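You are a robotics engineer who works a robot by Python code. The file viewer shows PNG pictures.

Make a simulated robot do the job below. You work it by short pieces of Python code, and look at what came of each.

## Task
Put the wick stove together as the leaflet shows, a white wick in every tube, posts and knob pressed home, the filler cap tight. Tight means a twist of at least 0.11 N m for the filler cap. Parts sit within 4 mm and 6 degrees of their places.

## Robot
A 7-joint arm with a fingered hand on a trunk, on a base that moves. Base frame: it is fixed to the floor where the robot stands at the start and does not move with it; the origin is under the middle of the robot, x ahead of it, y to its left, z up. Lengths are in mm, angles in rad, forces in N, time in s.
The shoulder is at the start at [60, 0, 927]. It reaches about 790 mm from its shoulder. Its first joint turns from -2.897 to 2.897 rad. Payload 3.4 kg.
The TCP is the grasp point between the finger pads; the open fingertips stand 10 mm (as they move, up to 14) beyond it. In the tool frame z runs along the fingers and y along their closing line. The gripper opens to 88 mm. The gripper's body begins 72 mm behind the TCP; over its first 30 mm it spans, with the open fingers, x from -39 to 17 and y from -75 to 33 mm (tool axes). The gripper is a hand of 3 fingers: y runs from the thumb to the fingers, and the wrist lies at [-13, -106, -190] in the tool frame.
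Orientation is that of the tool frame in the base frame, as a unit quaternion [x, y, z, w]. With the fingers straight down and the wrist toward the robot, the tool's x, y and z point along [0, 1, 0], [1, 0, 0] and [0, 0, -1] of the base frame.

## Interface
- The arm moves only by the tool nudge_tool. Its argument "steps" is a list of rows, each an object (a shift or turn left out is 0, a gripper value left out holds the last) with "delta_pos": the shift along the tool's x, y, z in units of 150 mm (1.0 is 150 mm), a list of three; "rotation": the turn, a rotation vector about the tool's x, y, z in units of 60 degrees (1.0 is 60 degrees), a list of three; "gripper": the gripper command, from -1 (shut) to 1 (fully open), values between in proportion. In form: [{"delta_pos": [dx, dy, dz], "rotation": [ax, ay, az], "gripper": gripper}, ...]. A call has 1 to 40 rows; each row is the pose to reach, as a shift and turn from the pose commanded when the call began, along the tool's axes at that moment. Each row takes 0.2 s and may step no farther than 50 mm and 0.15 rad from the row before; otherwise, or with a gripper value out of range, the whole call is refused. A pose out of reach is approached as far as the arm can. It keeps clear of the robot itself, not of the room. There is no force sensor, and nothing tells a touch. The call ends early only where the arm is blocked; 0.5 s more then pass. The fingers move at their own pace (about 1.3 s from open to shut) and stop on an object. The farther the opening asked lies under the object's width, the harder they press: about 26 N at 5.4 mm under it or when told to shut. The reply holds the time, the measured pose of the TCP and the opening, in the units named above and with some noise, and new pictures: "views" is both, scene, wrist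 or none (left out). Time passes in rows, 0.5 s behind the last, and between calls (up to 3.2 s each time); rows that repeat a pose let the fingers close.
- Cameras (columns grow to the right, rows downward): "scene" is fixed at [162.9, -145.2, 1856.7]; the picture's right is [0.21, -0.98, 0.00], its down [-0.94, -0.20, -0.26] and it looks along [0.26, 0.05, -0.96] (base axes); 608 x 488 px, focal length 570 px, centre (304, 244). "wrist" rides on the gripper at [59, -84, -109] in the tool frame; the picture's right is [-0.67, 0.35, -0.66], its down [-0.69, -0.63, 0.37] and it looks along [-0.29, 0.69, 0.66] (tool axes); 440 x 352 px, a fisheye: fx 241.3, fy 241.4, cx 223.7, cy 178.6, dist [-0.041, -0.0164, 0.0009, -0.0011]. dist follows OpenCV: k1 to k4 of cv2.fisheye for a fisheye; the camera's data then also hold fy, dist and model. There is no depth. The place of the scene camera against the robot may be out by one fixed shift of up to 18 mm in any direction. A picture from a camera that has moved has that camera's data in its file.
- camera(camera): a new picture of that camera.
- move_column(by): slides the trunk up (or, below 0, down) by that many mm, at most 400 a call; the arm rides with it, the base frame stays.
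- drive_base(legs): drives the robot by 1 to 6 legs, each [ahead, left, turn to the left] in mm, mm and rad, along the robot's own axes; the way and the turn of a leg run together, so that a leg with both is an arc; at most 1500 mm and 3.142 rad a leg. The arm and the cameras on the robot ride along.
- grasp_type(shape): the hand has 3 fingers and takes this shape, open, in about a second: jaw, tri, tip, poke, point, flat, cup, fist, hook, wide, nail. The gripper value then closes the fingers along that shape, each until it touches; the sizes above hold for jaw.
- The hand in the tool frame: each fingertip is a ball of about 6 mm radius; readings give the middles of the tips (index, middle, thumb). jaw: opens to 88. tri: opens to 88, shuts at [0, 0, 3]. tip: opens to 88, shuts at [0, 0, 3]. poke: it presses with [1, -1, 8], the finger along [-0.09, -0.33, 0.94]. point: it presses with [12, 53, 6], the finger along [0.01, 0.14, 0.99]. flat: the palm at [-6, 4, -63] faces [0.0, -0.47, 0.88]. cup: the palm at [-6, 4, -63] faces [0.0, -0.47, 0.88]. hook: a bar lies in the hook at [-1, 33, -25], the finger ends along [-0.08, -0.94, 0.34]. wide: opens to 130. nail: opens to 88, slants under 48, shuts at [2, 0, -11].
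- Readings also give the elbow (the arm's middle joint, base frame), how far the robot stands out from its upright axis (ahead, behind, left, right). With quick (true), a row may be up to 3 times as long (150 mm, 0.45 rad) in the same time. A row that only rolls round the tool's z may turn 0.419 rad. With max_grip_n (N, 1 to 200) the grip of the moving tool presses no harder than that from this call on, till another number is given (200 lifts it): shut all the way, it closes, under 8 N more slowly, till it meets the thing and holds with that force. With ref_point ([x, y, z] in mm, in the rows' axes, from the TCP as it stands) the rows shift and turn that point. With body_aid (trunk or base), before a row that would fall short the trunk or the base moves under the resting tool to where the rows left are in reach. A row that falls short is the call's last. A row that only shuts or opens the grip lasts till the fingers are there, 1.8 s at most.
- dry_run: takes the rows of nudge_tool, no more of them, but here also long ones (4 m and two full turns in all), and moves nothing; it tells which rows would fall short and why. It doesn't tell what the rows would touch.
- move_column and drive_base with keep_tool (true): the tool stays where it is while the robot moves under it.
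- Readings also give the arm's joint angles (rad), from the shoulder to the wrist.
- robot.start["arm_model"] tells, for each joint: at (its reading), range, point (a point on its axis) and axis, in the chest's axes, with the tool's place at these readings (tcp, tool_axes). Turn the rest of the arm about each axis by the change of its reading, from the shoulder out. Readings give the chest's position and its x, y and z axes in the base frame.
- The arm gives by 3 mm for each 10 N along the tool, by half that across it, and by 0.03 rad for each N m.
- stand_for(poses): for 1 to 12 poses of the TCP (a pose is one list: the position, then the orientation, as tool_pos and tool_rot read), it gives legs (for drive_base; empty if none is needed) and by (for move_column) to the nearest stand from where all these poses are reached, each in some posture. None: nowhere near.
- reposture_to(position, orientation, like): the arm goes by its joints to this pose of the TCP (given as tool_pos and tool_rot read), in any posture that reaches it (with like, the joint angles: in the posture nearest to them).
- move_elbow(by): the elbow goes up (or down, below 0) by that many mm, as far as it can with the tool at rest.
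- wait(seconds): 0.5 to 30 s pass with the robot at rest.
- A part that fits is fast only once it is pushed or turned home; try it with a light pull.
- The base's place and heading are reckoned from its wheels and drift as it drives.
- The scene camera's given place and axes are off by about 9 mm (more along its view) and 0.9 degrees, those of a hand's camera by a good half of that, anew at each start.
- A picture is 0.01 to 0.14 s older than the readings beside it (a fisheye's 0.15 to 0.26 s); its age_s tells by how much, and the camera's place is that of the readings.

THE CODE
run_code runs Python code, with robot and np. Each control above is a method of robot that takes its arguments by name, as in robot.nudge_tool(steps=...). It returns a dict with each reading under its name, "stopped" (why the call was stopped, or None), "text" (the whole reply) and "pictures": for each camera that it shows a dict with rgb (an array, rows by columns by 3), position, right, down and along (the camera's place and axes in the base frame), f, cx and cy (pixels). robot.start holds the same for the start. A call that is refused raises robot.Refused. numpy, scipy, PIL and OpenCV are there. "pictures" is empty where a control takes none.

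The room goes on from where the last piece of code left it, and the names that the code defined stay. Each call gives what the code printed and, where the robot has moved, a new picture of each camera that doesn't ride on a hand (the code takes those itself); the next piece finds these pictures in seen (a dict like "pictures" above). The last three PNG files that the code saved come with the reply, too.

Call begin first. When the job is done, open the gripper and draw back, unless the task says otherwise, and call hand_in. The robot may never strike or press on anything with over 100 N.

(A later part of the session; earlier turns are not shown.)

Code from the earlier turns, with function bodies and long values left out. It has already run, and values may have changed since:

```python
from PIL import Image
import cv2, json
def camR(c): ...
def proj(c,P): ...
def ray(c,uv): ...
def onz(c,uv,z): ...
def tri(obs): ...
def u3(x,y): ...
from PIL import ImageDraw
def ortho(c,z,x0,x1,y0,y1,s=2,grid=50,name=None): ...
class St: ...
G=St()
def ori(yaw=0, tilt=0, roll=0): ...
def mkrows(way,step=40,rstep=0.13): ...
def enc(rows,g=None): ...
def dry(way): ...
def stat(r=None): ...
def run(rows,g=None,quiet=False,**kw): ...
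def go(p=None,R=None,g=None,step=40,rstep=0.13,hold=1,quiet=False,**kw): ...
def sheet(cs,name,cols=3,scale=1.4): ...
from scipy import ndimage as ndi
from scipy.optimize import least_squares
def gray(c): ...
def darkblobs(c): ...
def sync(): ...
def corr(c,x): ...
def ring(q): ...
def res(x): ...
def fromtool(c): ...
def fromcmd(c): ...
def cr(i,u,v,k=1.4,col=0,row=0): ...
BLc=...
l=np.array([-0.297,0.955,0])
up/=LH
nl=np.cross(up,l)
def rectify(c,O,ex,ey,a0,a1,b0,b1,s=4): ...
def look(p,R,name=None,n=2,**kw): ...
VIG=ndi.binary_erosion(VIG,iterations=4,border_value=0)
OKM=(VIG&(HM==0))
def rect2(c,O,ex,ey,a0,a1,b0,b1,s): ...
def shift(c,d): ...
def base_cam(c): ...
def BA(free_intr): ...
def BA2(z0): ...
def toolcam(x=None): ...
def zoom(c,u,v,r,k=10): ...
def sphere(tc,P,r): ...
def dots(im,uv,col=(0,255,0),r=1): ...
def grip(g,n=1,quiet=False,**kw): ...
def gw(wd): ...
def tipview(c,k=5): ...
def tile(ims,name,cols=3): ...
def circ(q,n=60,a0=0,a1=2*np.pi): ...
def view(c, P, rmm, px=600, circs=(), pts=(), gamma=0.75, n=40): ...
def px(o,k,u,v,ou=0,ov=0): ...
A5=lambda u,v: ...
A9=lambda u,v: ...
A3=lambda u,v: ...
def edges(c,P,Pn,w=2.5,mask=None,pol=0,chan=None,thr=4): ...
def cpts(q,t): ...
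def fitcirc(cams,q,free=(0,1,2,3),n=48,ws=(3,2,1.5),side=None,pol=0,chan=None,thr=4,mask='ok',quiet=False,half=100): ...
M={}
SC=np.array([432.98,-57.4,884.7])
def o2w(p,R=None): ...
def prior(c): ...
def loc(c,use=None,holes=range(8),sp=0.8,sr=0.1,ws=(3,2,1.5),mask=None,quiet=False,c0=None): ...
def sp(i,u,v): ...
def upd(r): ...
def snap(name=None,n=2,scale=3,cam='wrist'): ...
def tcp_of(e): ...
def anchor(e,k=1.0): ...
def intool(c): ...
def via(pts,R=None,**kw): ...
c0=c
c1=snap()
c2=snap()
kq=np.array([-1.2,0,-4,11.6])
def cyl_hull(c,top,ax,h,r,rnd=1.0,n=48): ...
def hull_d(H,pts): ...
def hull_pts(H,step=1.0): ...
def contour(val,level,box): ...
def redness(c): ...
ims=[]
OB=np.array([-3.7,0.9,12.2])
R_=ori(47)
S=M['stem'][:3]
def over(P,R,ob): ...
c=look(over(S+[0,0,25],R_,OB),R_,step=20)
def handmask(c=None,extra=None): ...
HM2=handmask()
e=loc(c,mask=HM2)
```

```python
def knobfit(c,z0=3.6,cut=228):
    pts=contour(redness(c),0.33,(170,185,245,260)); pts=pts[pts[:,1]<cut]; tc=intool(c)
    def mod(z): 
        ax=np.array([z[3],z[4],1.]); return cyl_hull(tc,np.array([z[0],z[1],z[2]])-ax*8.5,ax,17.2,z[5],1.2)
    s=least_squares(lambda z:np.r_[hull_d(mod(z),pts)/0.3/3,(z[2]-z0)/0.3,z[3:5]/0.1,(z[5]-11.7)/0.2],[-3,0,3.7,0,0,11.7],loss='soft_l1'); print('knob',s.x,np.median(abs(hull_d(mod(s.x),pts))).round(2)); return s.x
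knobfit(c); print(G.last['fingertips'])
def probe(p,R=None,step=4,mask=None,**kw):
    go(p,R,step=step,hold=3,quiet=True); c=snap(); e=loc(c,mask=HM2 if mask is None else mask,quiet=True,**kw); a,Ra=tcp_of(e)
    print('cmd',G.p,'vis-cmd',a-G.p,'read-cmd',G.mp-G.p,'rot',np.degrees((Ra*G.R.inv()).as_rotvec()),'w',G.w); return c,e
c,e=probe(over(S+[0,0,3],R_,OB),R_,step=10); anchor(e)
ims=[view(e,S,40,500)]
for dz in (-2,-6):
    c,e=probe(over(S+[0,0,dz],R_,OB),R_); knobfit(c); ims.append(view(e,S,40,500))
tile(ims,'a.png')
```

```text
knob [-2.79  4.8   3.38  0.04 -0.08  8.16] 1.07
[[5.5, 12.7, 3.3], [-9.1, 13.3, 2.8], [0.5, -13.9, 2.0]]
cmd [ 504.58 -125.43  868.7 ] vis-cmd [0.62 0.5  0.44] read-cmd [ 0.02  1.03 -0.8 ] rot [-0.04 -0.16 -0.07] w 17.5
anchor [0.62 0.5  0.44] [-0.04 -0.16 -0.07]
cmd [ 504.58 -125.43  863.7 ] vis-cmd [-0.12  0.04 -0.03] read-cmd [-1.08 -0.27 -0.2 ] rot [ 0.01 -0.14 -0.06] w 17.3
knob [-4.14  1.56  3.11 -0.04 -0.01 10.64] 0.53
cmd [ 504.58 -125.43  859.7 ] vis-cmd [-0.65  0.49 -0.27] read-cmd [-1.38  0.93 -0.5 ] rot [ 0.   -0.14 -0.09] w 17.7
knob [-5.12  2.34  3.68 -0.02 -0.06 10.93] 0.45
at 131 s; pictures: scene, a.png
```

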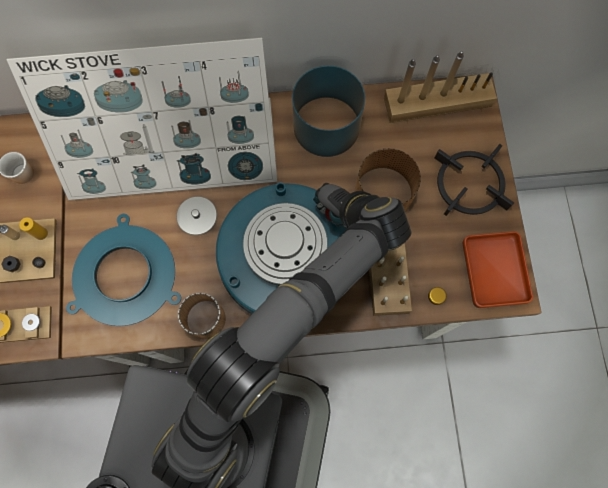

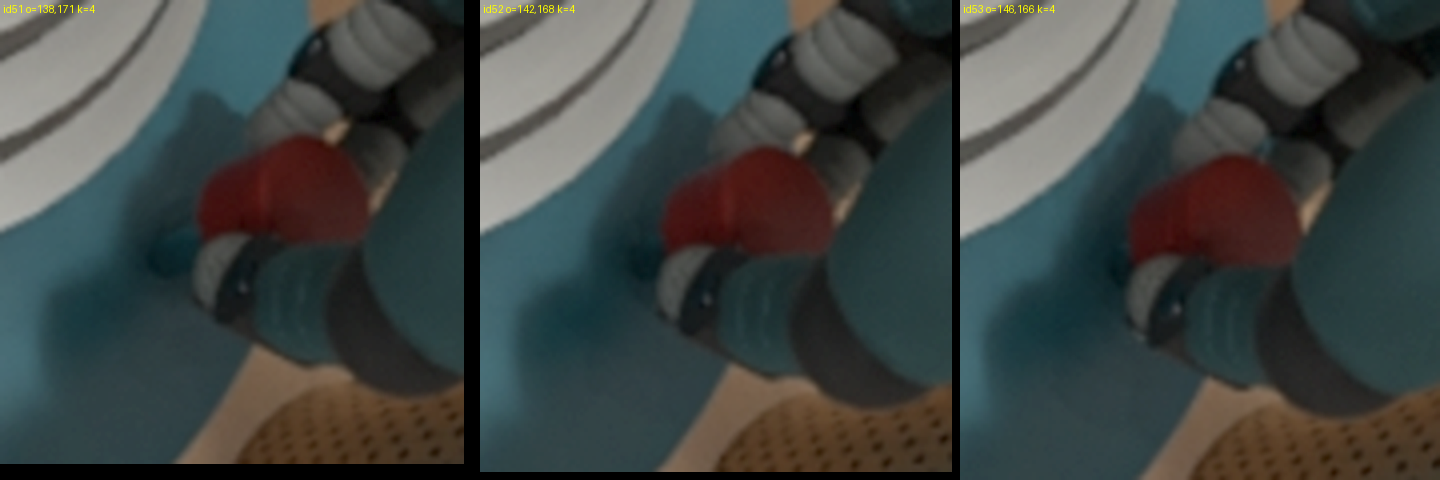

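```python
ims=[]
for dz in (-9,-12,-15):
    c,e=probe(over(S+[0,0,dz],R_,OB),R_); ims.append(view(intool(c),[0,0,0],35,500)); print(G.last['fingertips'])
    if tcp_of(e)[0][2]-G.p[2]>4: break
tile(ims,'a.png')
```

```text
cmd [ 504.58 -125.43  856.7 ] vis-cmd [-0.88  0.55 -0.38] read-cmd [-1.18  0.93  0.6 ] rot [ 0.08 -0.13 -0.07] w 16.9
[[5.5, 12.7, 3.3], [-9.9, 13.8, 3.6], [-0.1, -14.0, 1.7]]
cmd [ 504.58 -125.43  853.7 ] vis-cmd [-0.74  0.47 -0.42] read-cmd [-0.48  0.23  0.3 ] rot [ 0.02 -0.11 -0.07] w 17.3
[[5.5, 12.7, 3.3], [-8.6, 14.3, 3.1], [-0.1, -14.0, 1.7]]
cmd [ 504.58 -125.43  850.7 ] vis-cmd [-0.79  0.44  2.1 ] read-cmd [-0.78  0.93  2.9 ] rot [ 0.03 -0.31 -0.09] w 16.5
[[5.1, 12.0, 2.8], [-9.7, 13.3, 2.7], [-0.1, -14.0, 1.7]]
at 136 s; pictures: scene, a.png
```

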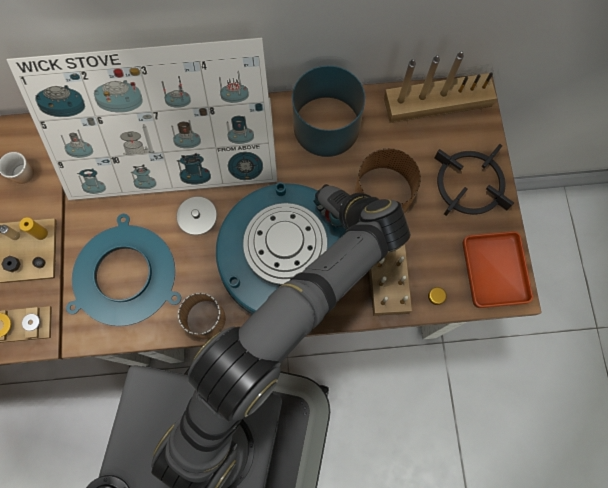

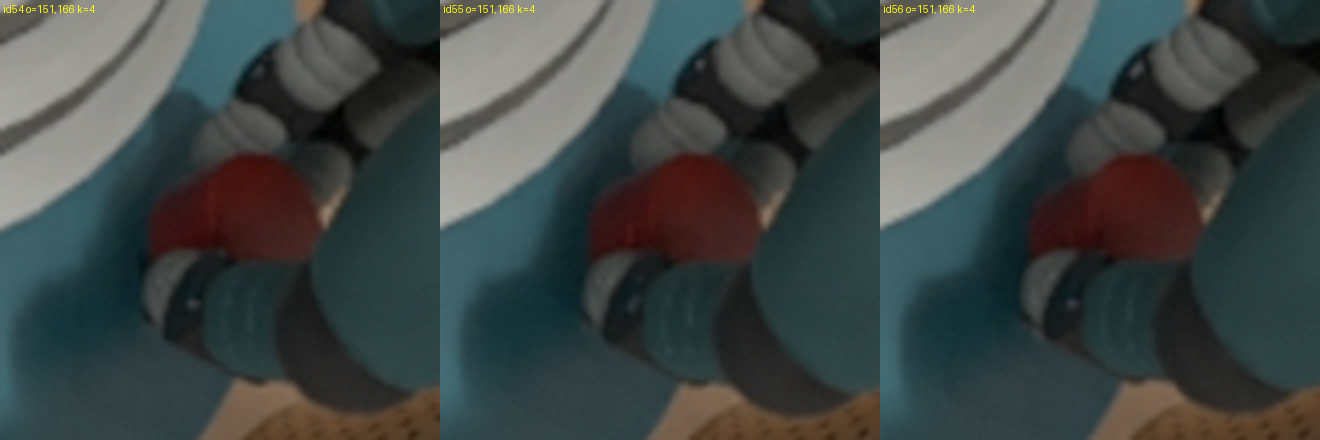

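```python
ims=[]
for dz in (-17,-19,-21):
    c,e=probe(over(S+[0,0,dz],R_,OB),R_); ims.append(view(intool(c),[0,0,0],35,500)); print(G.last['fingertips'],'actual z',tcp_of(e)[0][2])
    if G.w<14.5: break
tile(ims,'a.png')
```

```text
cmd [ 504.58 -125.43  848.7 ] vis-cmd [-0.92  0.91  3.37] read-cmd [-0.88  1.23  4.4 ] rot [ 0.08 -0.32 -0.12] w 16.3
[[5.1, 12.0, 2.8], [-9.7, 13.3, 2.7], [-0.1, -14.0, 1.7]] actual z 852.065284230541
cmd [ 504.58 -125.43  846.7 ] vis-cmd [-0.89  0.92  4.65] read-cmd [-0.48  0.63  4.6 ] rot [ 0.14 -0.42 -0.05] w 16.9
[[5.1, 12.0, 2.8], [-9.1, 13.6, 2.2], [-0.1, -14.0, 1.7]] actual z 851.347371342976
cmd [ 504.58 -125.43  844.7 ] vis-cmd [-1.17  0.98  6.03] read-cmd [-1.98  1.73  6.3 ] rot [ 0.09 -0.5  -0.05] w 17.4
[[5.1, 12.6, 2.4], [-10.0, 14.2, 2.8], [-0.1, -14.0, 1.7]] actual z 850.7255408202236
at 140 s; pictures: scene, a.png
```

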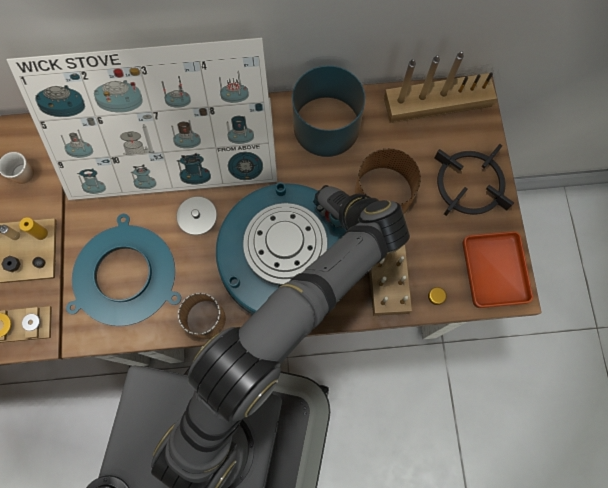

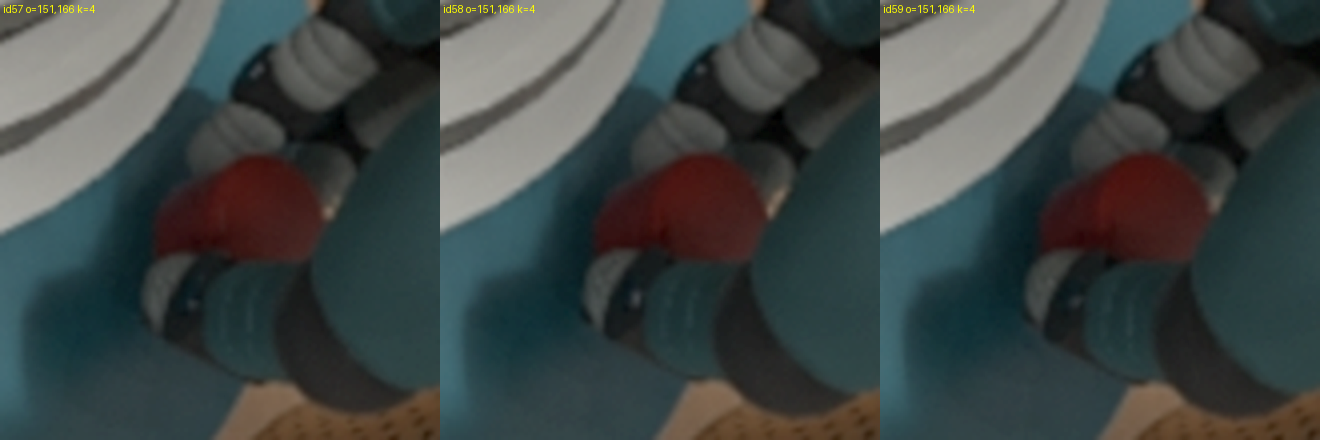

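```python
ims=[]
for z in (851,854,855.5):
    c,e=probe([G.p[0],G.p[1],z],R_); ims.append(view(e,S,35,500,[[S[0],S[1],857.8,11.3]])); print('actual z',tcp_of(e)[0][2])
tile(ims,'a.png')
```

```text
cmd [ 504.58 -125.43  851.  ] vis-cmd [-0.87  0.67  1.61] read-cmd [-0.48  0.53  2.1 ] rot [ 0.11 -0.26 -0.04] w 17.0
actual z 852.6139826836774
cmd [ 504.58 -125.43  854.  ] vis-cmd [-0.78  0.7  -0.54] read-cmd [-0.48  1.03 -0.9 ] rot [ 0.1  -0.15 -0.01] w 16.4
actual z 853.4632657682553
cmd [ 504.58 -125.43  855.5 ] vis-cmd [-0.77  0.35 -1.85] read-cmd [-0.58  0.83 -2.1 ] rot [ 0.09 -0.06 -0.06] w 16.6
actual z 853.6484329290001
at 144 s; pictures: scene, a.png
```

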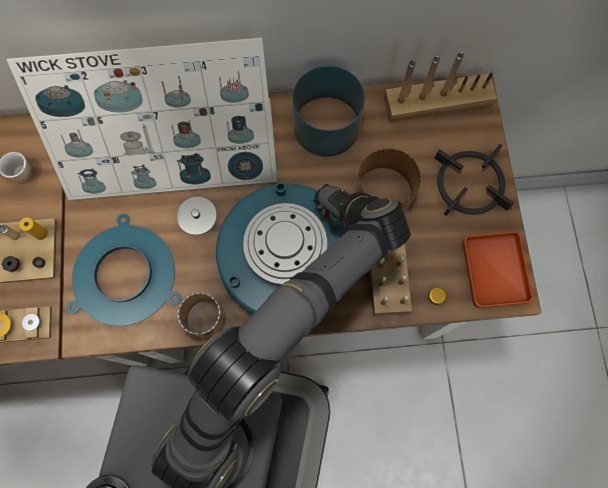

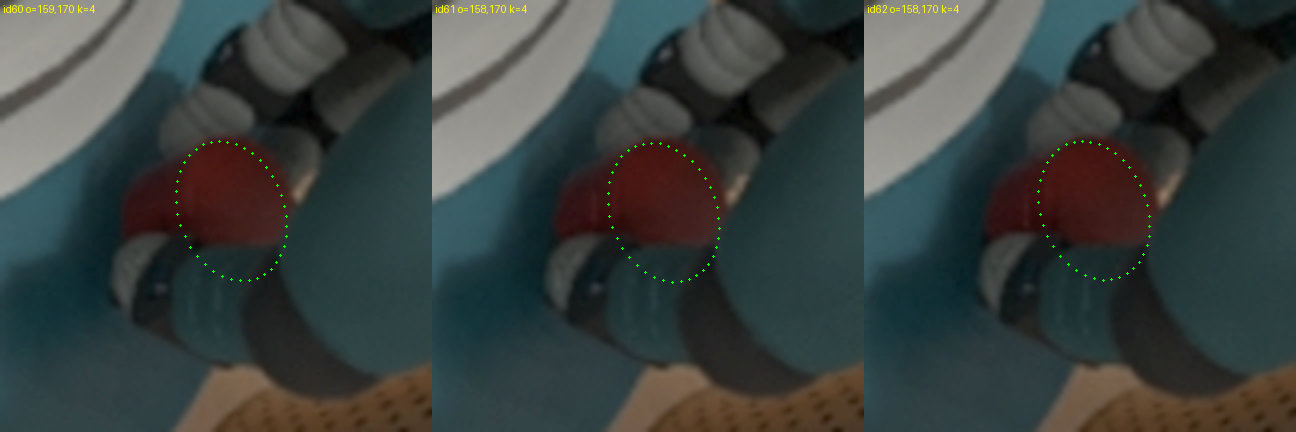

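```python
go([G.p[0],G.p[1],848],step=4,hold=2,quiet=True); go([G.p[0],G.p[1],853.3],step=4,hold=2,quiet=True)
grip(gw(36),n=3)
c,e=probe(G.p+[0,0,45],step=15); anchor(e)
k=fitcirc([e],[S[0],S[1],858,11.4],free=(2,),side='far',chan=[1,-1,0],pol=-1,half=85,n=24,mask=None)
ims=[view(e,S,40,600,[k])]
via([[500,-135,950],([440,-330,930],ori(0))])
grip(gw(46),n=3)
c=look([416,-355,830],ori(0),step=30); e=prior(c)
k2=fitcirc([e],M['cap'],free=(0,1),side='far',chan=[.5,.5,-1],pol=-1,half=85,n=24,mask=None)
ims.append(view(e,M['cap'][:3],60,800,[M['cap'],k2,k2-[0,0,14,0]])); tile(ims,'a.png')
```

```text
w 36.2 tips [[4.4, 23.8, 2.7], [-9.2, 24.3, 3.5], [0.1, -24.8, 1.8]] err [-0.48  0.43  1.3 ]
cmd [ 504.58 -125.43  898.3 ] vis-cmd [-0.98 -0.75 -0.25] read-cmd [-0.68 -0.67 -0.9 ] rot [-0.19 -0.09 -0.12] w 36.2
anchor [-0.98 -0.75 -0.25] [-0.19 -0.09 -0.12]
fit [ 507.9  -127.3   860.71   11.4 ] n 19 med 0.3
t=152.0 pos=[442.0, -330.9, 930.5] err=[ 2.  -0.9  0.5] rerr=[0.24 0.08 0.16] w=36.2 q=[0.614, 0.407, -0.372, 1.408, 0.766, 1.059, -1.22] stop=None
w 45.0 tips [[4.8, 29.5, 2.7], [-9.1, 29.2, 3.3], [0.1, -29.3, 2.1]] err [ 1.9 -0.8  0.4]
t=154.6 pos=[417.4, -352.6, 829.1] err=[ 1.4  2.4 -0.9] rerr=[0.49 0.   0.24] w=45.0 q=[0.733, 0.529, -0.311, 1.559, 0.922, 0.908, -1.511] stop=None
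fit [ 412.97 -353.72  775.     16.  ] n 24 med 0.21
at 155 s; pictures: scene, a.png
```

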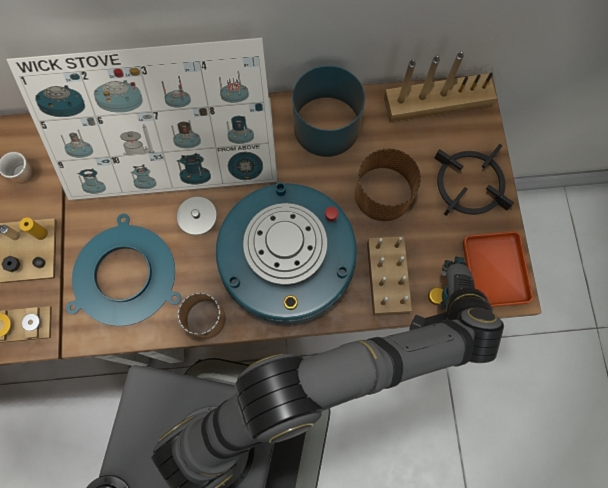

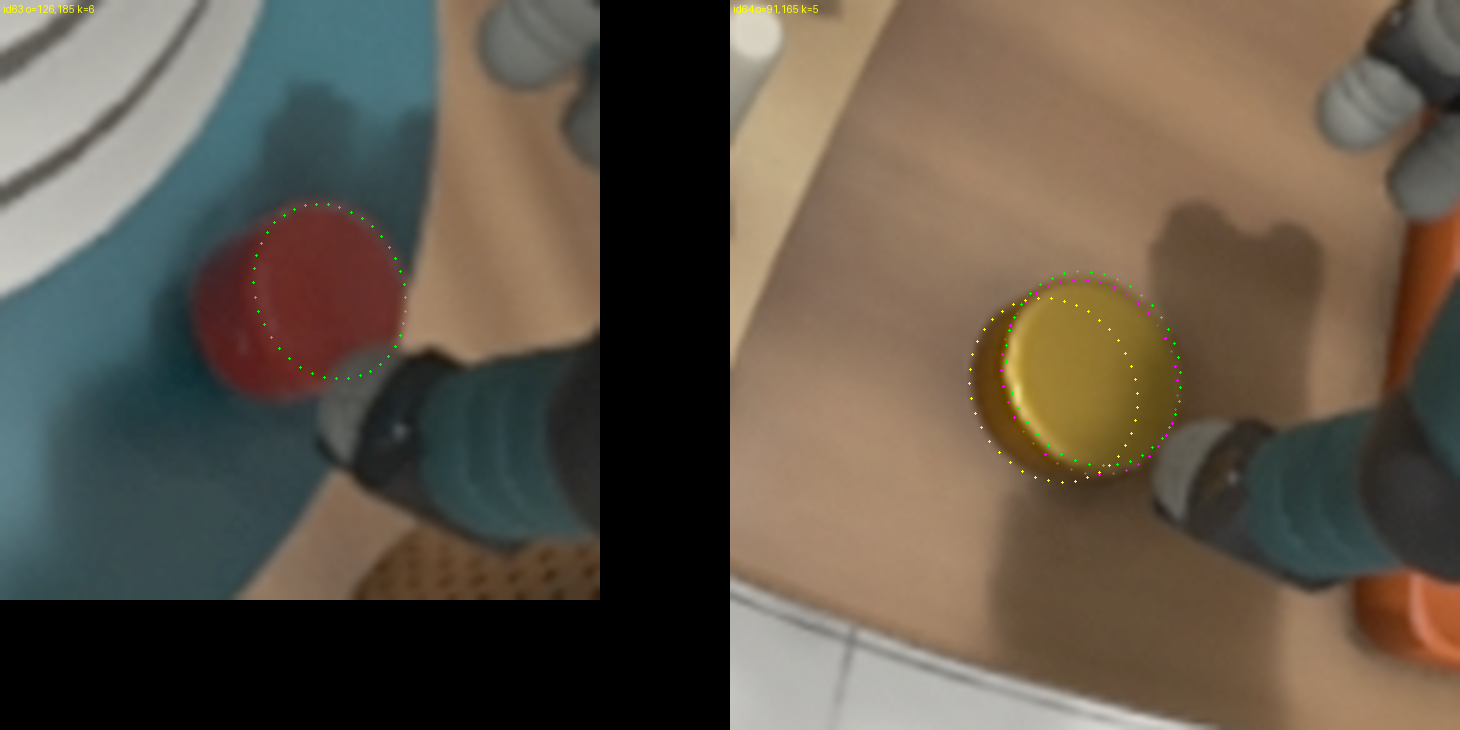

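```python
anchor(e,0.8); R_=ori(0); K=np.array([413.3,-353.6,0]); tgt=K-R_.apply([-2.3,0.3,0])
go(tgt+[0,0,795],R_,step=25)
c0=look(tgt+[0,0,772.5],R_,step=10); e=prior(c0); print(tcp_of(e)[0])
def yellow(c): x=c['rgb'].astype(float); return (x[...,1]-x[...,2])/(x[...,1]+x[...,2]+10)
def capfit(c,z0,cut=240,lev=0.3,tl=0.05,show=True,rf=15.4):
    pts=contour(yellow(c),lev,(160,180,250,265)); pts=pts[pts[:,1]<cut]; tc=intool(c)
    def mod(z): 
        ax=np.array([z[3],z[4],1.]); return cyl_hull(tc,np.array([z[0],z[1],z[2]])-ax*z[6]/2,ax,z[6],z[5],1.5)
    s=least_squares(lambda z:np.r_[hull_d(mod(z),pts)/0.3/3,(z[2]-z0)/0.3,z[3:5]/tl,(z[5]-rf)/0.3,(z[6]-15)/0.7],[-2,0,z0,0,0,rf,15],loss='soft_l1'); print('cap',s.x,np.median(abs(hull_d(mod(s.x),pts))).round(2))
    im,f=zoom(c,205,222,45,6); dots(im,f(pts),(255,0,255),1); dots(im,f(hull_pts(mod(s.x),2)),(0,255,0),1); return s.x,im
z_,im=capfit(c0,5.0,tl=0.005); tile([im],'a.png')
```

```text
anchor [ 1.19  0.82 -0.9 ] [0.41 0.08 0.25]
t=155.7 pos=[412.4, -351.2, 796.0] err=[-0.6  0.1  1. ] rerr=[ 0.   -0.    0.32] w=45.0 q=[0.759, 0.564, -0.276, 1.623, 0.984, 0.833, -1.614] stop=None
t=156.9 pos=[412.9, -349.9, 774.0] err=[-0.1  1.4  1.5] rerr=[-0.16  0.    0.32] w=45.0 q=[0.747, 0.606, -0.291, 1.639, 1.051, 0.808, -1.684] stop=None
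[ 413.22 -350.9   773.11]
cap [-1.99  2.59  5.   -0.   -0.   15.27 19.31] 0.32
at 157 s; pictures: scene, a.png
```

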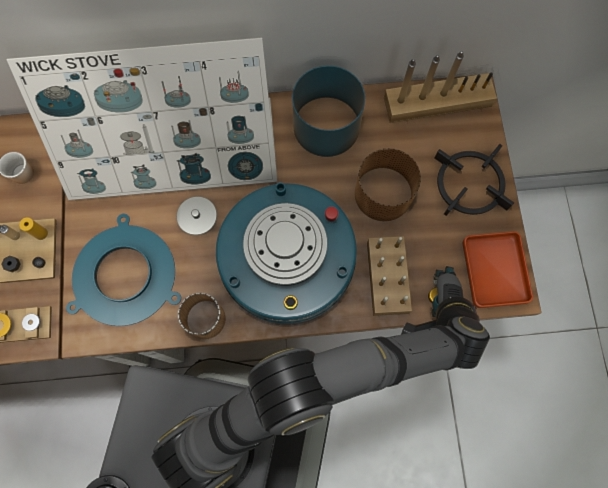

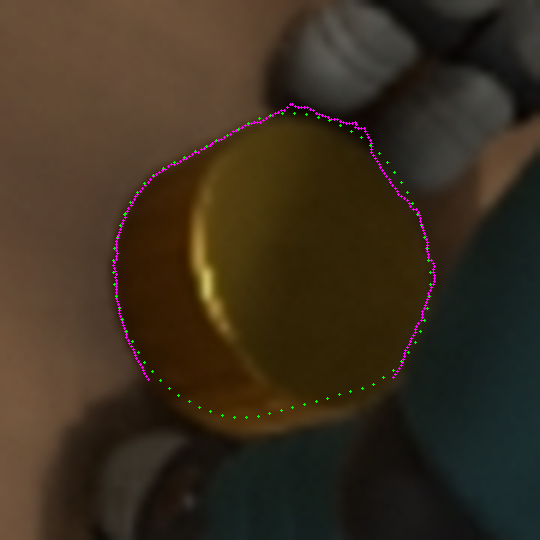

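```python
go(G.p+[0.5,0,-0.7],quiet=True)
grip(gw(22),n=4); c1=snap()
go(G.p+[0,0,30],step=10,hold=3); print(G.last['fingertips']); c2=snap(n=4)
def circum(t):
    t=np.array(t)[:,:2]; A=2*(t[1:]-t[0]); b=(t[1:]**2).sum(1)-(t[0]**2).sum(); o=np.linalg.solve(A,b); return o,np.linalg.norm(t[0]-o)
print(circum(c1['rd']['fingertips']),circum(c2['rd']['fingertips']))
kq=np.array([-2,0.7,-3,16])
tile([view(intool(x),[0,0,0],30,650,[kq,kq+[0,0,15,0]],n=30,gamma=0.6) for x in (c0,c1,c2)],'a.png')
```

```text
w 25.8 tips [[5.3, 18.5, 3.2], [-10.1, 18.8, 3.2], [0.4, -18.9, 2.3]] err [-0.5  0.6  0. ]
t=161.2 pos=[412.6, -351.4, 801.7] err=[-0.9 -0.1 -0.1] rerr=[-0.16  0.    0.32] w=24.8 q=[0.726, 0.552, -0.318, 1.62, 0.991, 0.855, -1.606] stop=None
[[6.2, 17.9, 3.5], [-10.0, 17.9, 3.2], [0.4, -18.9, 2.3]]
(array([-2.75,  0.53]), np.float64(19.68816737943592)) (array([-1.9 ,  0.32]), np.float64(19.356696183635204))
at 161 s; pictures: scene, a.png
```

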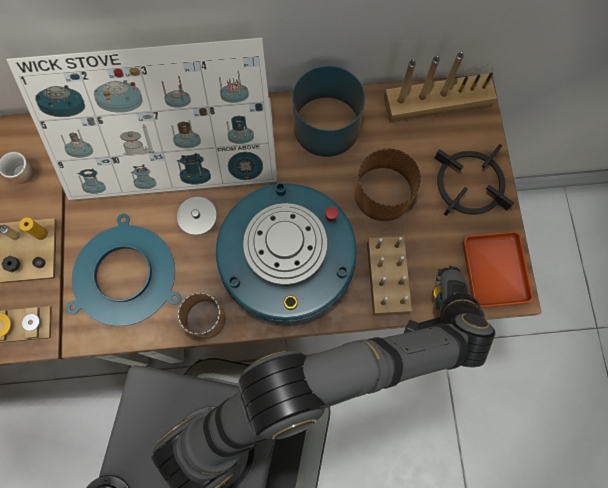

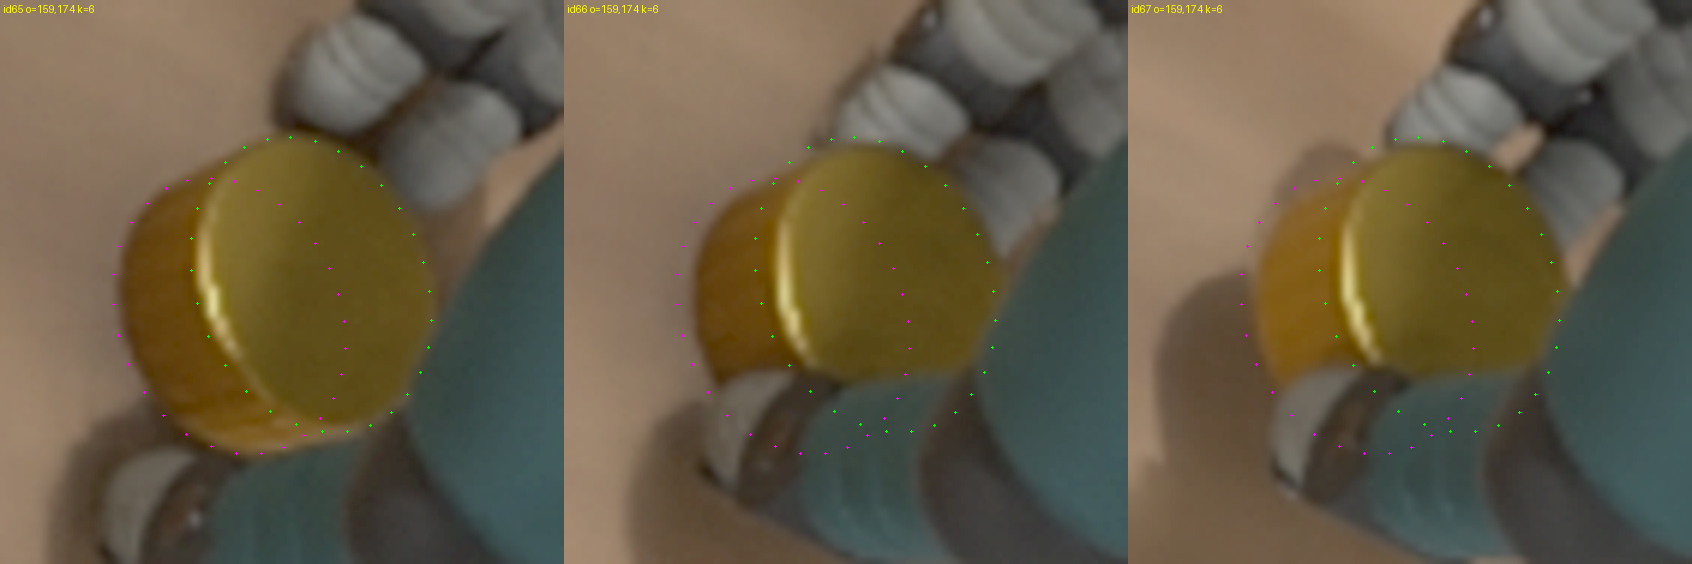

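```python
def edge2d(c,uv,nr,w,pol=0,chan=None,thr=4):
    s=np.arange(-w-0.75,w+0.76,0.25); U=uv[:,None]+s[None,:,None]*nr[:,None]
    img=c['rgb'].astype(np.float32) if chan is None else (c['rgb'].astype(np.float32)@np.array(chan,np.float32))[...,None]
    pr=np.stack([ndi.map_coordinates(img[...,k],[U[...,1],U[...,0]],order=3,mode='nearest') for k in range(img.shape[2])],-1)
    g=pr[:,4:]-pr[:,:-4]; ss=s[2:-2]
    m=np.linalg.norm(g,axis=2)/np.sqrt(g.shape[2]) if pol==0 else pol*g.mean(2)
    j=m[:,1:-1].argmax(1)+1; I=np.arange(len(j)); a,b,d=m[I,j-1],m[I,j],m[I,j+1]
    ok=(b>=a)&(b>=d)&(b>thr); off=ss[j]+0.25*0.5*(a-d)/np.minimum(a-2*b+d,-1e-6)
    return ok,uv+off[:,None]*nr
def silfit(cams,mod,z0,sig,keep=None,ws=(3,2,1.5),thr=3,pol=0,chan=None,quiet=False):
    z0=np.array(z0,float); z=z0.copy(); sig=np.array(sig,float)
    for w_ in ws:
        E=[]
        for c in cams:
            H=mod(c,z); uv=hull_pts(H,1.5); nr=H.equations[(uv@H.equations[:,:2].T+H.equations[:,2]).argmax(1),:2]
            ok,e=edge2d(c,uv,nr,w_,pol,chan,thr)
            if keep is not None: ok&=keep(uv)
            E.append(e[ok])
        def res(z):
            r=np.concatenate([hull_d(mod(c,z),e) for c,e in zip(cams,E)]); r=np.sign(r)*np.sqrt(np.log1p((r/0.4)**2))*0.4/0.5
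            return np.r_[r,(z-z0)/sig]
        z=least_squares(res,z,x_scale=sig).x
    if not quiet: print('sil',z,'n',sum(map(len,E)),'med',np.median(abs(np.concatenate([hull_d(mod(c,z),e) for c,e in zip(cams,E)]))).round(2))
    return z,E
def cylmod(c,z,rnd=1.5):
    ax=np.array([z[3],z[4],1.]); ax/=np.linalg.norm(ax); return cyl_hull(c,np.array(z[:3])-ax*z[6]/2,ax,z[6],z[5],rnd)
def showsil(c,mod,z,E,u=205,v=222,r=45,k=6,gamma=0.6):
    im,f=zoom(c,u,v,r,k); im=Image.fromarray((255*(np.asarray(im)/255)**gamma).astype(np.uint8)); dots(im,f(E),(255,0,255),1); dots(im,f(hull_pts(mod(c,z),2)),(0,255,0),1); return im
z1,E=silfit([intool(c0)],cylmod,[-2,1.5,4.7,0,0,16,16],[3,3,.3,.003,.003,1,1],keep=lambda uv:(uv[:,0]<227)|(uv[:,1]<225)); ims=[showsil(intool(c0),cylmod,z1,E[0])]
z2,E=silfit([intool(c2)],cylmod,[-3.5,0.5,z1[2]-0.7,0,0,z1[5],z1[6]],[3,3,.3,.04,.04,.05,.05],keep=lambda uv:(uv[:,1]<222)|((uv[:,1]<234)&(uv[:,0]<200))); ims.append(showsil(intool(c2),cylmod,z2,E[0]))
tile(ims,'a.png')
via([[413,-352,930],([400,-200,950],ori(0))])
r=robot.move_column(by=-130,keep_tool=True); upd(r); print(r['text'])
F=np.array([334.9,-87.2,844.])
for yw in (90,70,50,30,0,-30,-60,-90,-110):
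    print(yw,dry([(F+[0,0,80],ori(50)),(F+[0,0,5],ori(50))]+[(F+[0,0,0],ori(yw))]).split('\n')[0][:200])
```

```text
sil [-2.49  1.52  4.69  0.    0.   16.45 16.53] n 99 med 0.13
sil [-3.62  1.09  3.95 -0.01 -0.   16.45 16.54] n 57 med 0.2
t=163.5 pos=[399.8, -199.9, 948.7] err=[-0.2  0.1 -1.3] rerr=[-0.16 -0.16  0.32] w=24.8 q=[0.428, -0.105, -0.29, 1.941, 0.513, 0.859, -0.981] stop=None
t: 166.0
tool_pos: [400.1, -199.5, 950.8]
tool_rot: [0.705, 0.709, 0.0, 0.001]
width: 24.7
shape: jaw
fingertips: [[3.9, 18.0, 3.1], [-10.0, 17.9, 3.2], [-0.2, -18.6, 2.3]]
joint angles: [0.421, -0.079, -0.291, 1.494, 0.408, 1.237, -0.761]
elbow: [67.2, -11.5, 1063.3]
trunk travel left (down, up): [-270.0, 320.0]
robot x, y, heading: [0.1, -0.0, -0.002]
stands out: [450.0, 245.0, 238.0, 262.0]
chest position: [-0.9, 1.1, 796.7]
chest axes: [[1.0, 0.0, 0.0006], [0.0, 1.0, -0.0003], [-0.0006, 0.0003, 1.0]]
90 every row is in reach
70 every row is in reach
50 every row is in reach
30 every row is in reach
0 every row is in reach
-30 every row is in reach
-60 every row is in reach
-90 every row is in reach
-110 every row is in reach
at 166 s; pictures: scene, a.png
```

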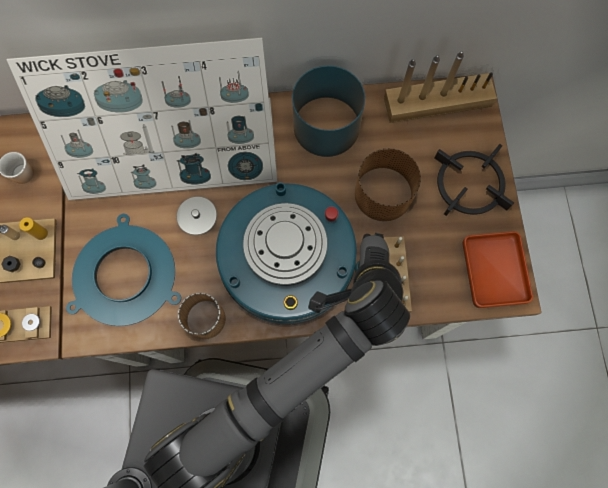

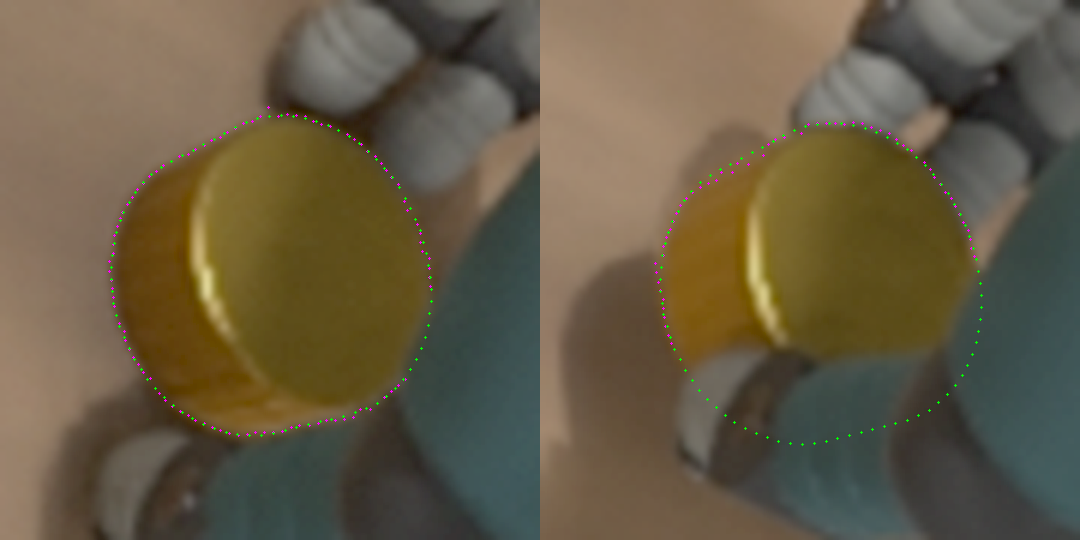

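```python
def profile(c,x0,s=6):
    im=Image.fromarray((255*(rectify(intool(c),np.array([x0,0,0.]),np.array([0,1.,0]),np.array([0,0,1.]),-70,70,-100,20,s)/255)**0.6).astype(np.uint8)); d=ImageDraw.Draw(im)
    for y in range(-60,70,10):
        d.text(((y+70)*s-8,2),str(y),fill=(255,255,0))
        for z in range(-90,20,10): dots(im,[((y+70)*s,(z+100)*s)],(0,255,0),1)
    for z in range(-90,20,10): d.text((2,(z+100)*s-5),str(z),fill=(255,255,0))
    return im
tile([profile(c2,5),profile(c0,5)],'a.png')
```

```text
at 166 s; pictures: a.png
```

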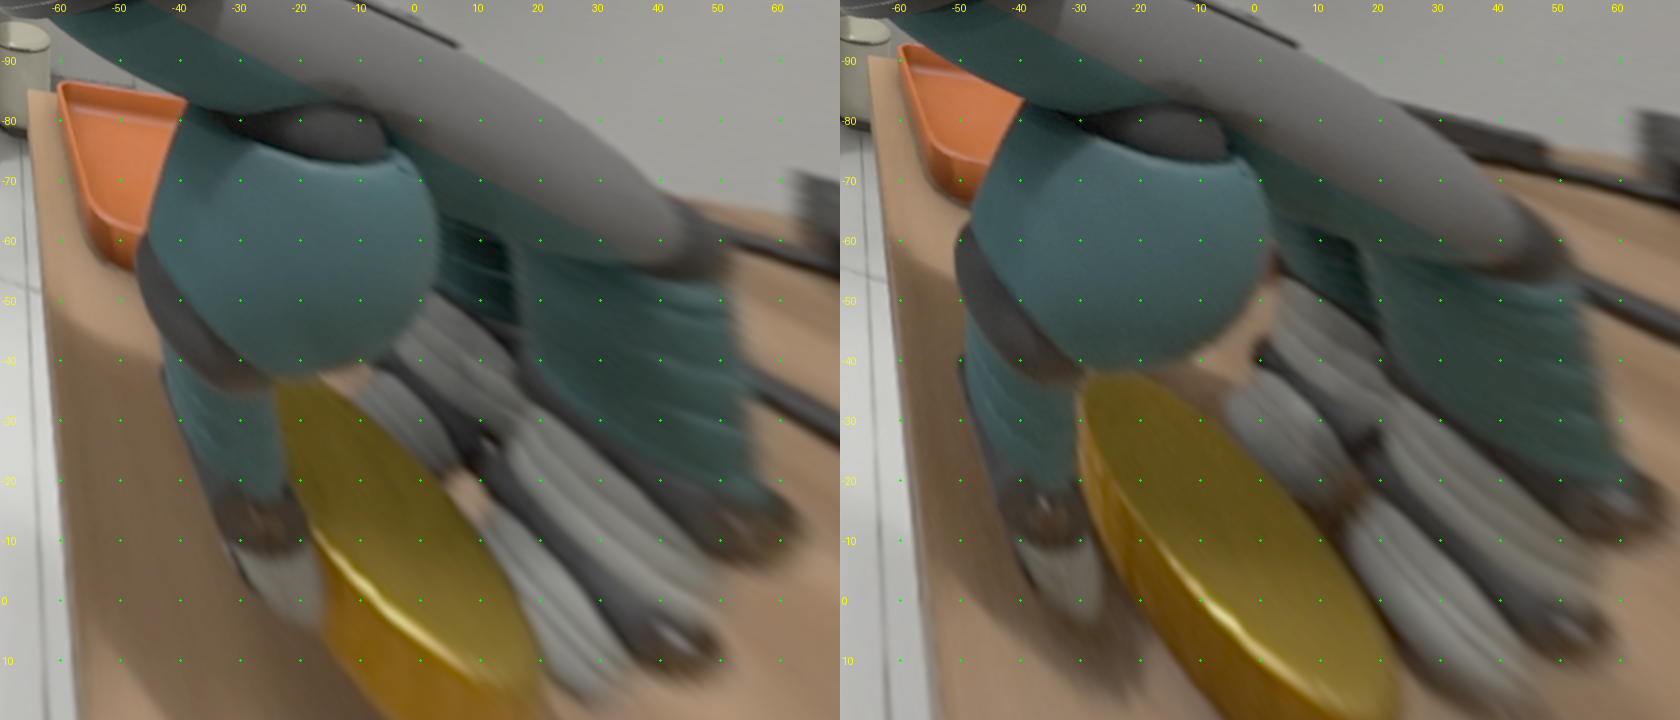

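```python
def caps(a,b,ra,rb,st=4):
    a,b=np.array(a,float),np.array(b,float); n=max(2,int(np.linalg.norm(b-a)/st)+1); t=np.linspace(0,1,n)[:,None]; return np.c_[a+(b-a)*t,ra+(rb-ra)*t]
def hand(wd):
    yt=wd/2+6.3; S_={}
    f=[]
    for x in (5.3,-9.3):
        tip=(x,yt,3); dip=(x,11+0.8*yt,-11); pip=(x,27+0.47*yt,-30); mcp=(x*1.2,26,-68)
        f+=[caps(tip,dip,6,7,2),caps(dip,pip,7,8,3),caps(pip,mcp,8,10)]
    S_['fing']=np.concatenate(f)
    S_['thumb']=np.concatenate([caps((0,-yt,2),(0,-yt*0.85-8,-13),6,8,2),caps((0,-yt*0.85-8,-13),(0,-22-0.4*yt,-42),8,13,3),caps((0,-22-0.4*yt,-42),(0,-22,-70),13,20)])
    S_['palm']=np.concatenate([caps((x,20,-80),(x,-60,-110),16,22) for x in(0,-22)]+[caps((-11,-55,-110),(-13,-106,-190),40,48,8),caps((-13,-106,-190),(-13,-140,-260),52,55,10)])
    S_['cam']=np.concatenate([caps((58,-84,-114),(68,-104,-132),24,24),caps((68,-104,-132),(10,-110,-165),16,16)])
    return S_
def sd_cyl(P,cx,cy,z0,z1,r,ri=0):
    rho=np.hypot(P[:,0]-cx,P[:,1]-cy); dr=np.maximum(rho-r,ri-rho) if ri else rho-r; dz=np.maximum(z0-P[:,2],P[:,2]-z1)
    return np.where((dr>0)|(dz>0),np.hypot(np.maximum(dr,0),np.maximum(dz,0)),np.maximum(dr,dz))
OBST={'tank':(SC[0],SC[1],760,830,130),'s3':(SC[0],SC[1],864,869,74.5),'s2':(SC[0],SC[1],864,877,65),'s1':(SC[0],SC[1],864,885.3,54),'boss':(SC[0],SC[1],864,895.5,33),'knob':(507.9,-127.3,842,860,12),'table':(400,0,700,760,2000)}
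for n,a in (('L',137),('B',17),('R',-103)):
    M['S'+n]=np.array([SC[0]+112.5*np.cos(np.radians(a)),SC[1]+112.5*np.sin(np.radians(a)),854]); OBST['sock'+n]=(*M['S'+n][:2],830,854,10); print(n,M['S'+n],M['sock'+n])
def clear(p,R,wd,skip=(),k=2):
    out=[]
    for hn,S_ in hand(wd).items():
        P=np.asarray(p)+R.apply(S_[:,:3])
        for on,o in OBST.items():
            if on not in skip: out.append((round(float((sd_cyl(P,*o)-S_[:,3]).min()),1),hn,on))
        s=(P-BLc)@nl-S_[:,3]; a=(P-BLc)@(-l); b=(P-BLc)@up; da=np.maximum(np.maximum(-a,a-400),0); db=np.maximum(b-297,0)
        out.append((round(float((np.sqrt(np.maximum((P-BLc)@nl,0)**2+da**2+db**2)-S_[:,3]).min()),1),hn,'leaflet'))
    return sorted(out)[:k]
OB=np.array([-3.2,0.6,3.4])
for yw in range(-150,-29,10): print(yw,clear(over(F+[0,0,-2],ori(yw),OB),ori(yw),26,('tank',),1),clear(over(F+[0,0,-2],ori(yw),OB),ori(yw),42,('tank',),1))
tc=intool(c2); im,f=zoom(c2,260,215,130,4)
for S_ in hand(25).values():
    for s in S_[::2]:
        if s[2]>-75: dots(im,f(proj(tc,sphere(tc,s[:3],s[3]))),(0,255,0),0.5)
tile([im],'a.png')
```

```text
L [350.7   19.32 854.  ] [350.84  19.39 853.95   7.01]
B [540.56 -24.51 854.  ] [540.52 -24.5  854.75   6.53]
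R [ 407.67 -167.02  854.  ] [ 407.53 -167.01  853.92    6.91]
-150 [(-8.4, 'thumb', 's3')] [(-10.6, 'thumb', 's3')]
-140 [(-7.2, 'thumb', 's3')] [(-10.6, 'thumb', 's3')]
-130 [(-5.4, 'thumb', 's3')] [(-9.0, 'thumb', 's3')]
-120 [(-2.4, 'thumb', 's3')] [(-5.1, 'thumb', 's3')]
-110 [(1.4, 'thumb', 's3')] [(-0.5, 'thumb', 's3')]
-100 [(5.7, 'thumb', 's3')] [(4.7, 'thumb', 's3')]
-90 [(10.3, 'thumb', 's3')] [(10.3, 'thumb', 's3')]
-80 [(15.1, 'thumb', 's3')] [(16.0, 'thumb', 's3')]
-70 [(15.0, 'fing', 's3')] [(16.4, 'fing', 's3')]
-60 [(9.6, 'fing', 's3')] [(10.2, 'fing', 's3')]
-50 [(3.9, 'fing', 's3')] [(3.7, 'fing', 's3')]
-40 [(-1.3, 'fing', 's3')] [(-2.5, 'fing', 's3')]
-30 [(-5.8, 'fing', 's3')] [(-7.6, 'fing', 's3')]
at 166 s; pictures: a.png
```

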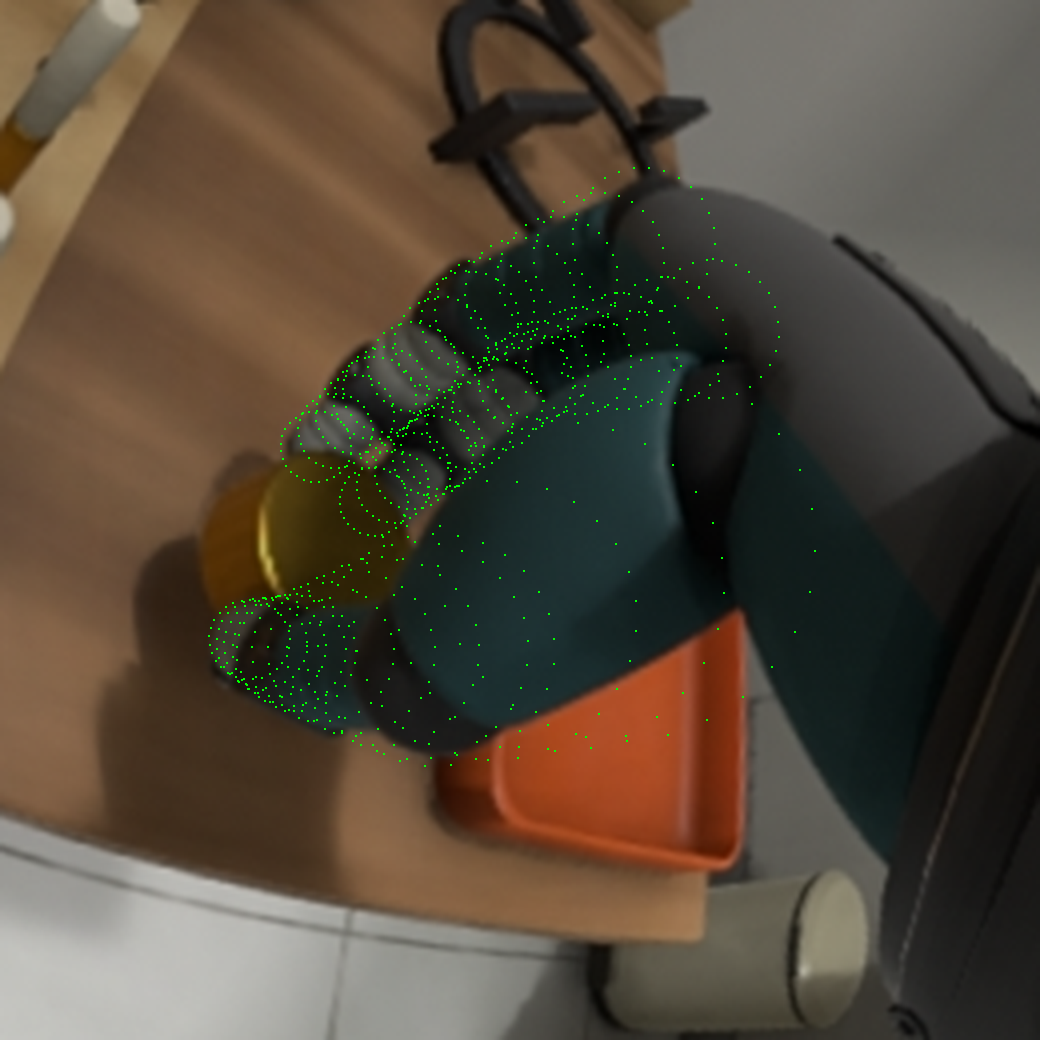

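```python
OB=np.array([-3.2,0.6,11.6]); R_=ori(-55)
print(dry([(over(F+[0,0,90],R_,OB),R_),(over(F+[0,0,-12],R_,OB),R_),(over(F+[0,0,-12],ori(-102),OB),ori(-102))]))
via([(over(F+[0,0,90],R_,OB),R_)])
c,e=probe(over(F+[0,0,30],R_,OB),R_,step=20); anchor(e)
f_=fitcirc([e],M['fill'],free=(0,1),pol=1,n=24,chan=[.5,.5,-1],ws=(2,1.5),mask=HM2)
z2,E=silfit([intool(c)],cylmod,z2,[3,3,.3,.04,.04,.05,.05],keep=lambda uv:(uv[:,1]<222)|((uv[:,1]<234)&(uv[:,0]<200)))
tile([view(e,F,90,900,[M['fill'],M['s3'],M['s2'],M['s1'],M['boss']],n=60),showsil(intool(c),cylmod,z2,E[0])],'a.png')
```

```text
every row is in reach
fingertips at the last pose, as now bent (base frame): [[339.0, -106.0, 841.0], [325.0, -103.0, 841.0], [342.0, -69.0, 842.0]]
t=168.6 pos=[338.2, -84.9, 945.7] err=[ 1.02 -0.03  0.1 ] rerr=[0.   0.   0.17] w=24.7 q=[0.642, -0.546, 0.358, 1.871, -0.211, 1.271, 0.681] stop=None
cmd [337.18 -84.87 885.6 ] vis-cmd [1.28 0.19 0.17] read-cmd [ 0.32  0.37 -0.1 ] rot [ 0.06 -0.11  0.09] w 24.7
anchor [1.28 0.19 0.17] [ 0.06 -0.11  0.09]
Traceback (most recent call last):
  File "code40", line 6, in <module>
    f_=fitcirc([e],M['fill'],free=(0,1),pol=1,n=24,chan=[.5,.5,-1],ws=(2,1.5),mask=HM2)
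  File "code20", line 29, in fitcirc
    mk=(OKM if mask=='ok' else mask) if c.get('model')=='fisheye' and (isinstance(mask,str) or mask is not None) else None
               ^^^^^^^^^^
ValueError: The truth value of an array with more than one element is ambiguous. Use a.any() or a.all()
at 170 s; pictures: scene
```

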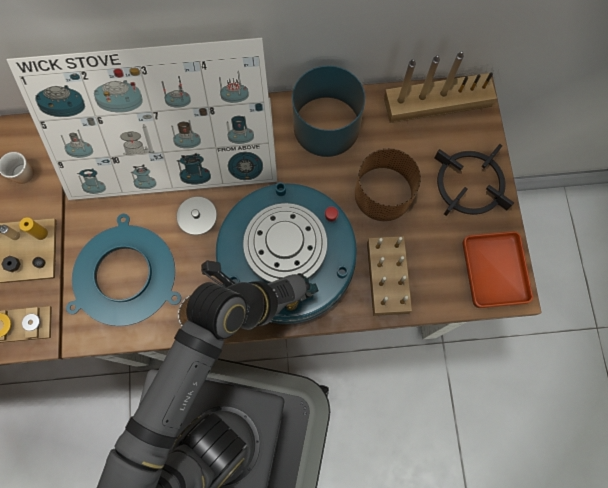

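```python
def fitcirc(cams,q,free=(0,1,2,3),n=48,ws=(3,2,1.5),side=None,pol=0,chan=None,thr=4,mask='ok',quiet=False,half=100):
    q=np.array(q,float); free=list(free); mask=OKM if isinstance(mask,str) else mask
    for w_ in ws:
        D=[]
        for c in cams:
            t=np.linspace(0,2*np.pi,n,endpoint=False)
            if side:
                a=np.arctan2(c['position'][1]-q[1],c['position'][0]-q[0])+(np.pi if side=='far' else 0); t=a+np.radians(np.linspace(-half,half,n))
            mk=mask if c.get('model')=='fisheye' else None
            ok,e,nr,b=edges(c,cpts(q,t),(cpts(q,t+0.01),cpts(q+[0,0,0,0.5],t)),w_,mk,pol,chan,thr)
            if ok.sum()>=3: D.append((c,t[ok],e[ok],nr[ok]))
        def res(z):
            qq=q.copy(); qq[free]=z; return np.concatenate([((proj(c,cpts(qq,t))-e)*nr).sum(1) for c,t,e,nr in D])
        s=least_squares(res,q[free],loss='cauchy',f_scale=0.3); q[free]=s.x
    if not quiet: print('fit',q,'n',len(s.fun),'med',np.median(abs(s.fun)).round(2))
    return q
z2,E=silfit([intool(c)],cylmod,z2,[3,3,.3,.04,.04,.05,.05],keep=lambda uv:(uv[:,1]<222)|((uv[:,1]<234)&(uv[:,0]<200)))
tile([view(e,F,90,900,[M['fill'],M['s3'],M['s2'],M['s1'],M['boss']],n=60),showsil(intool(c),cylmod,z2,E[0])],'a.png')
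```

```text
sil [-4.47  1.34  3.9   0.    0.01 16.46 16.54] n 61 med 0.29
at 170 s; pictures: a.png
```

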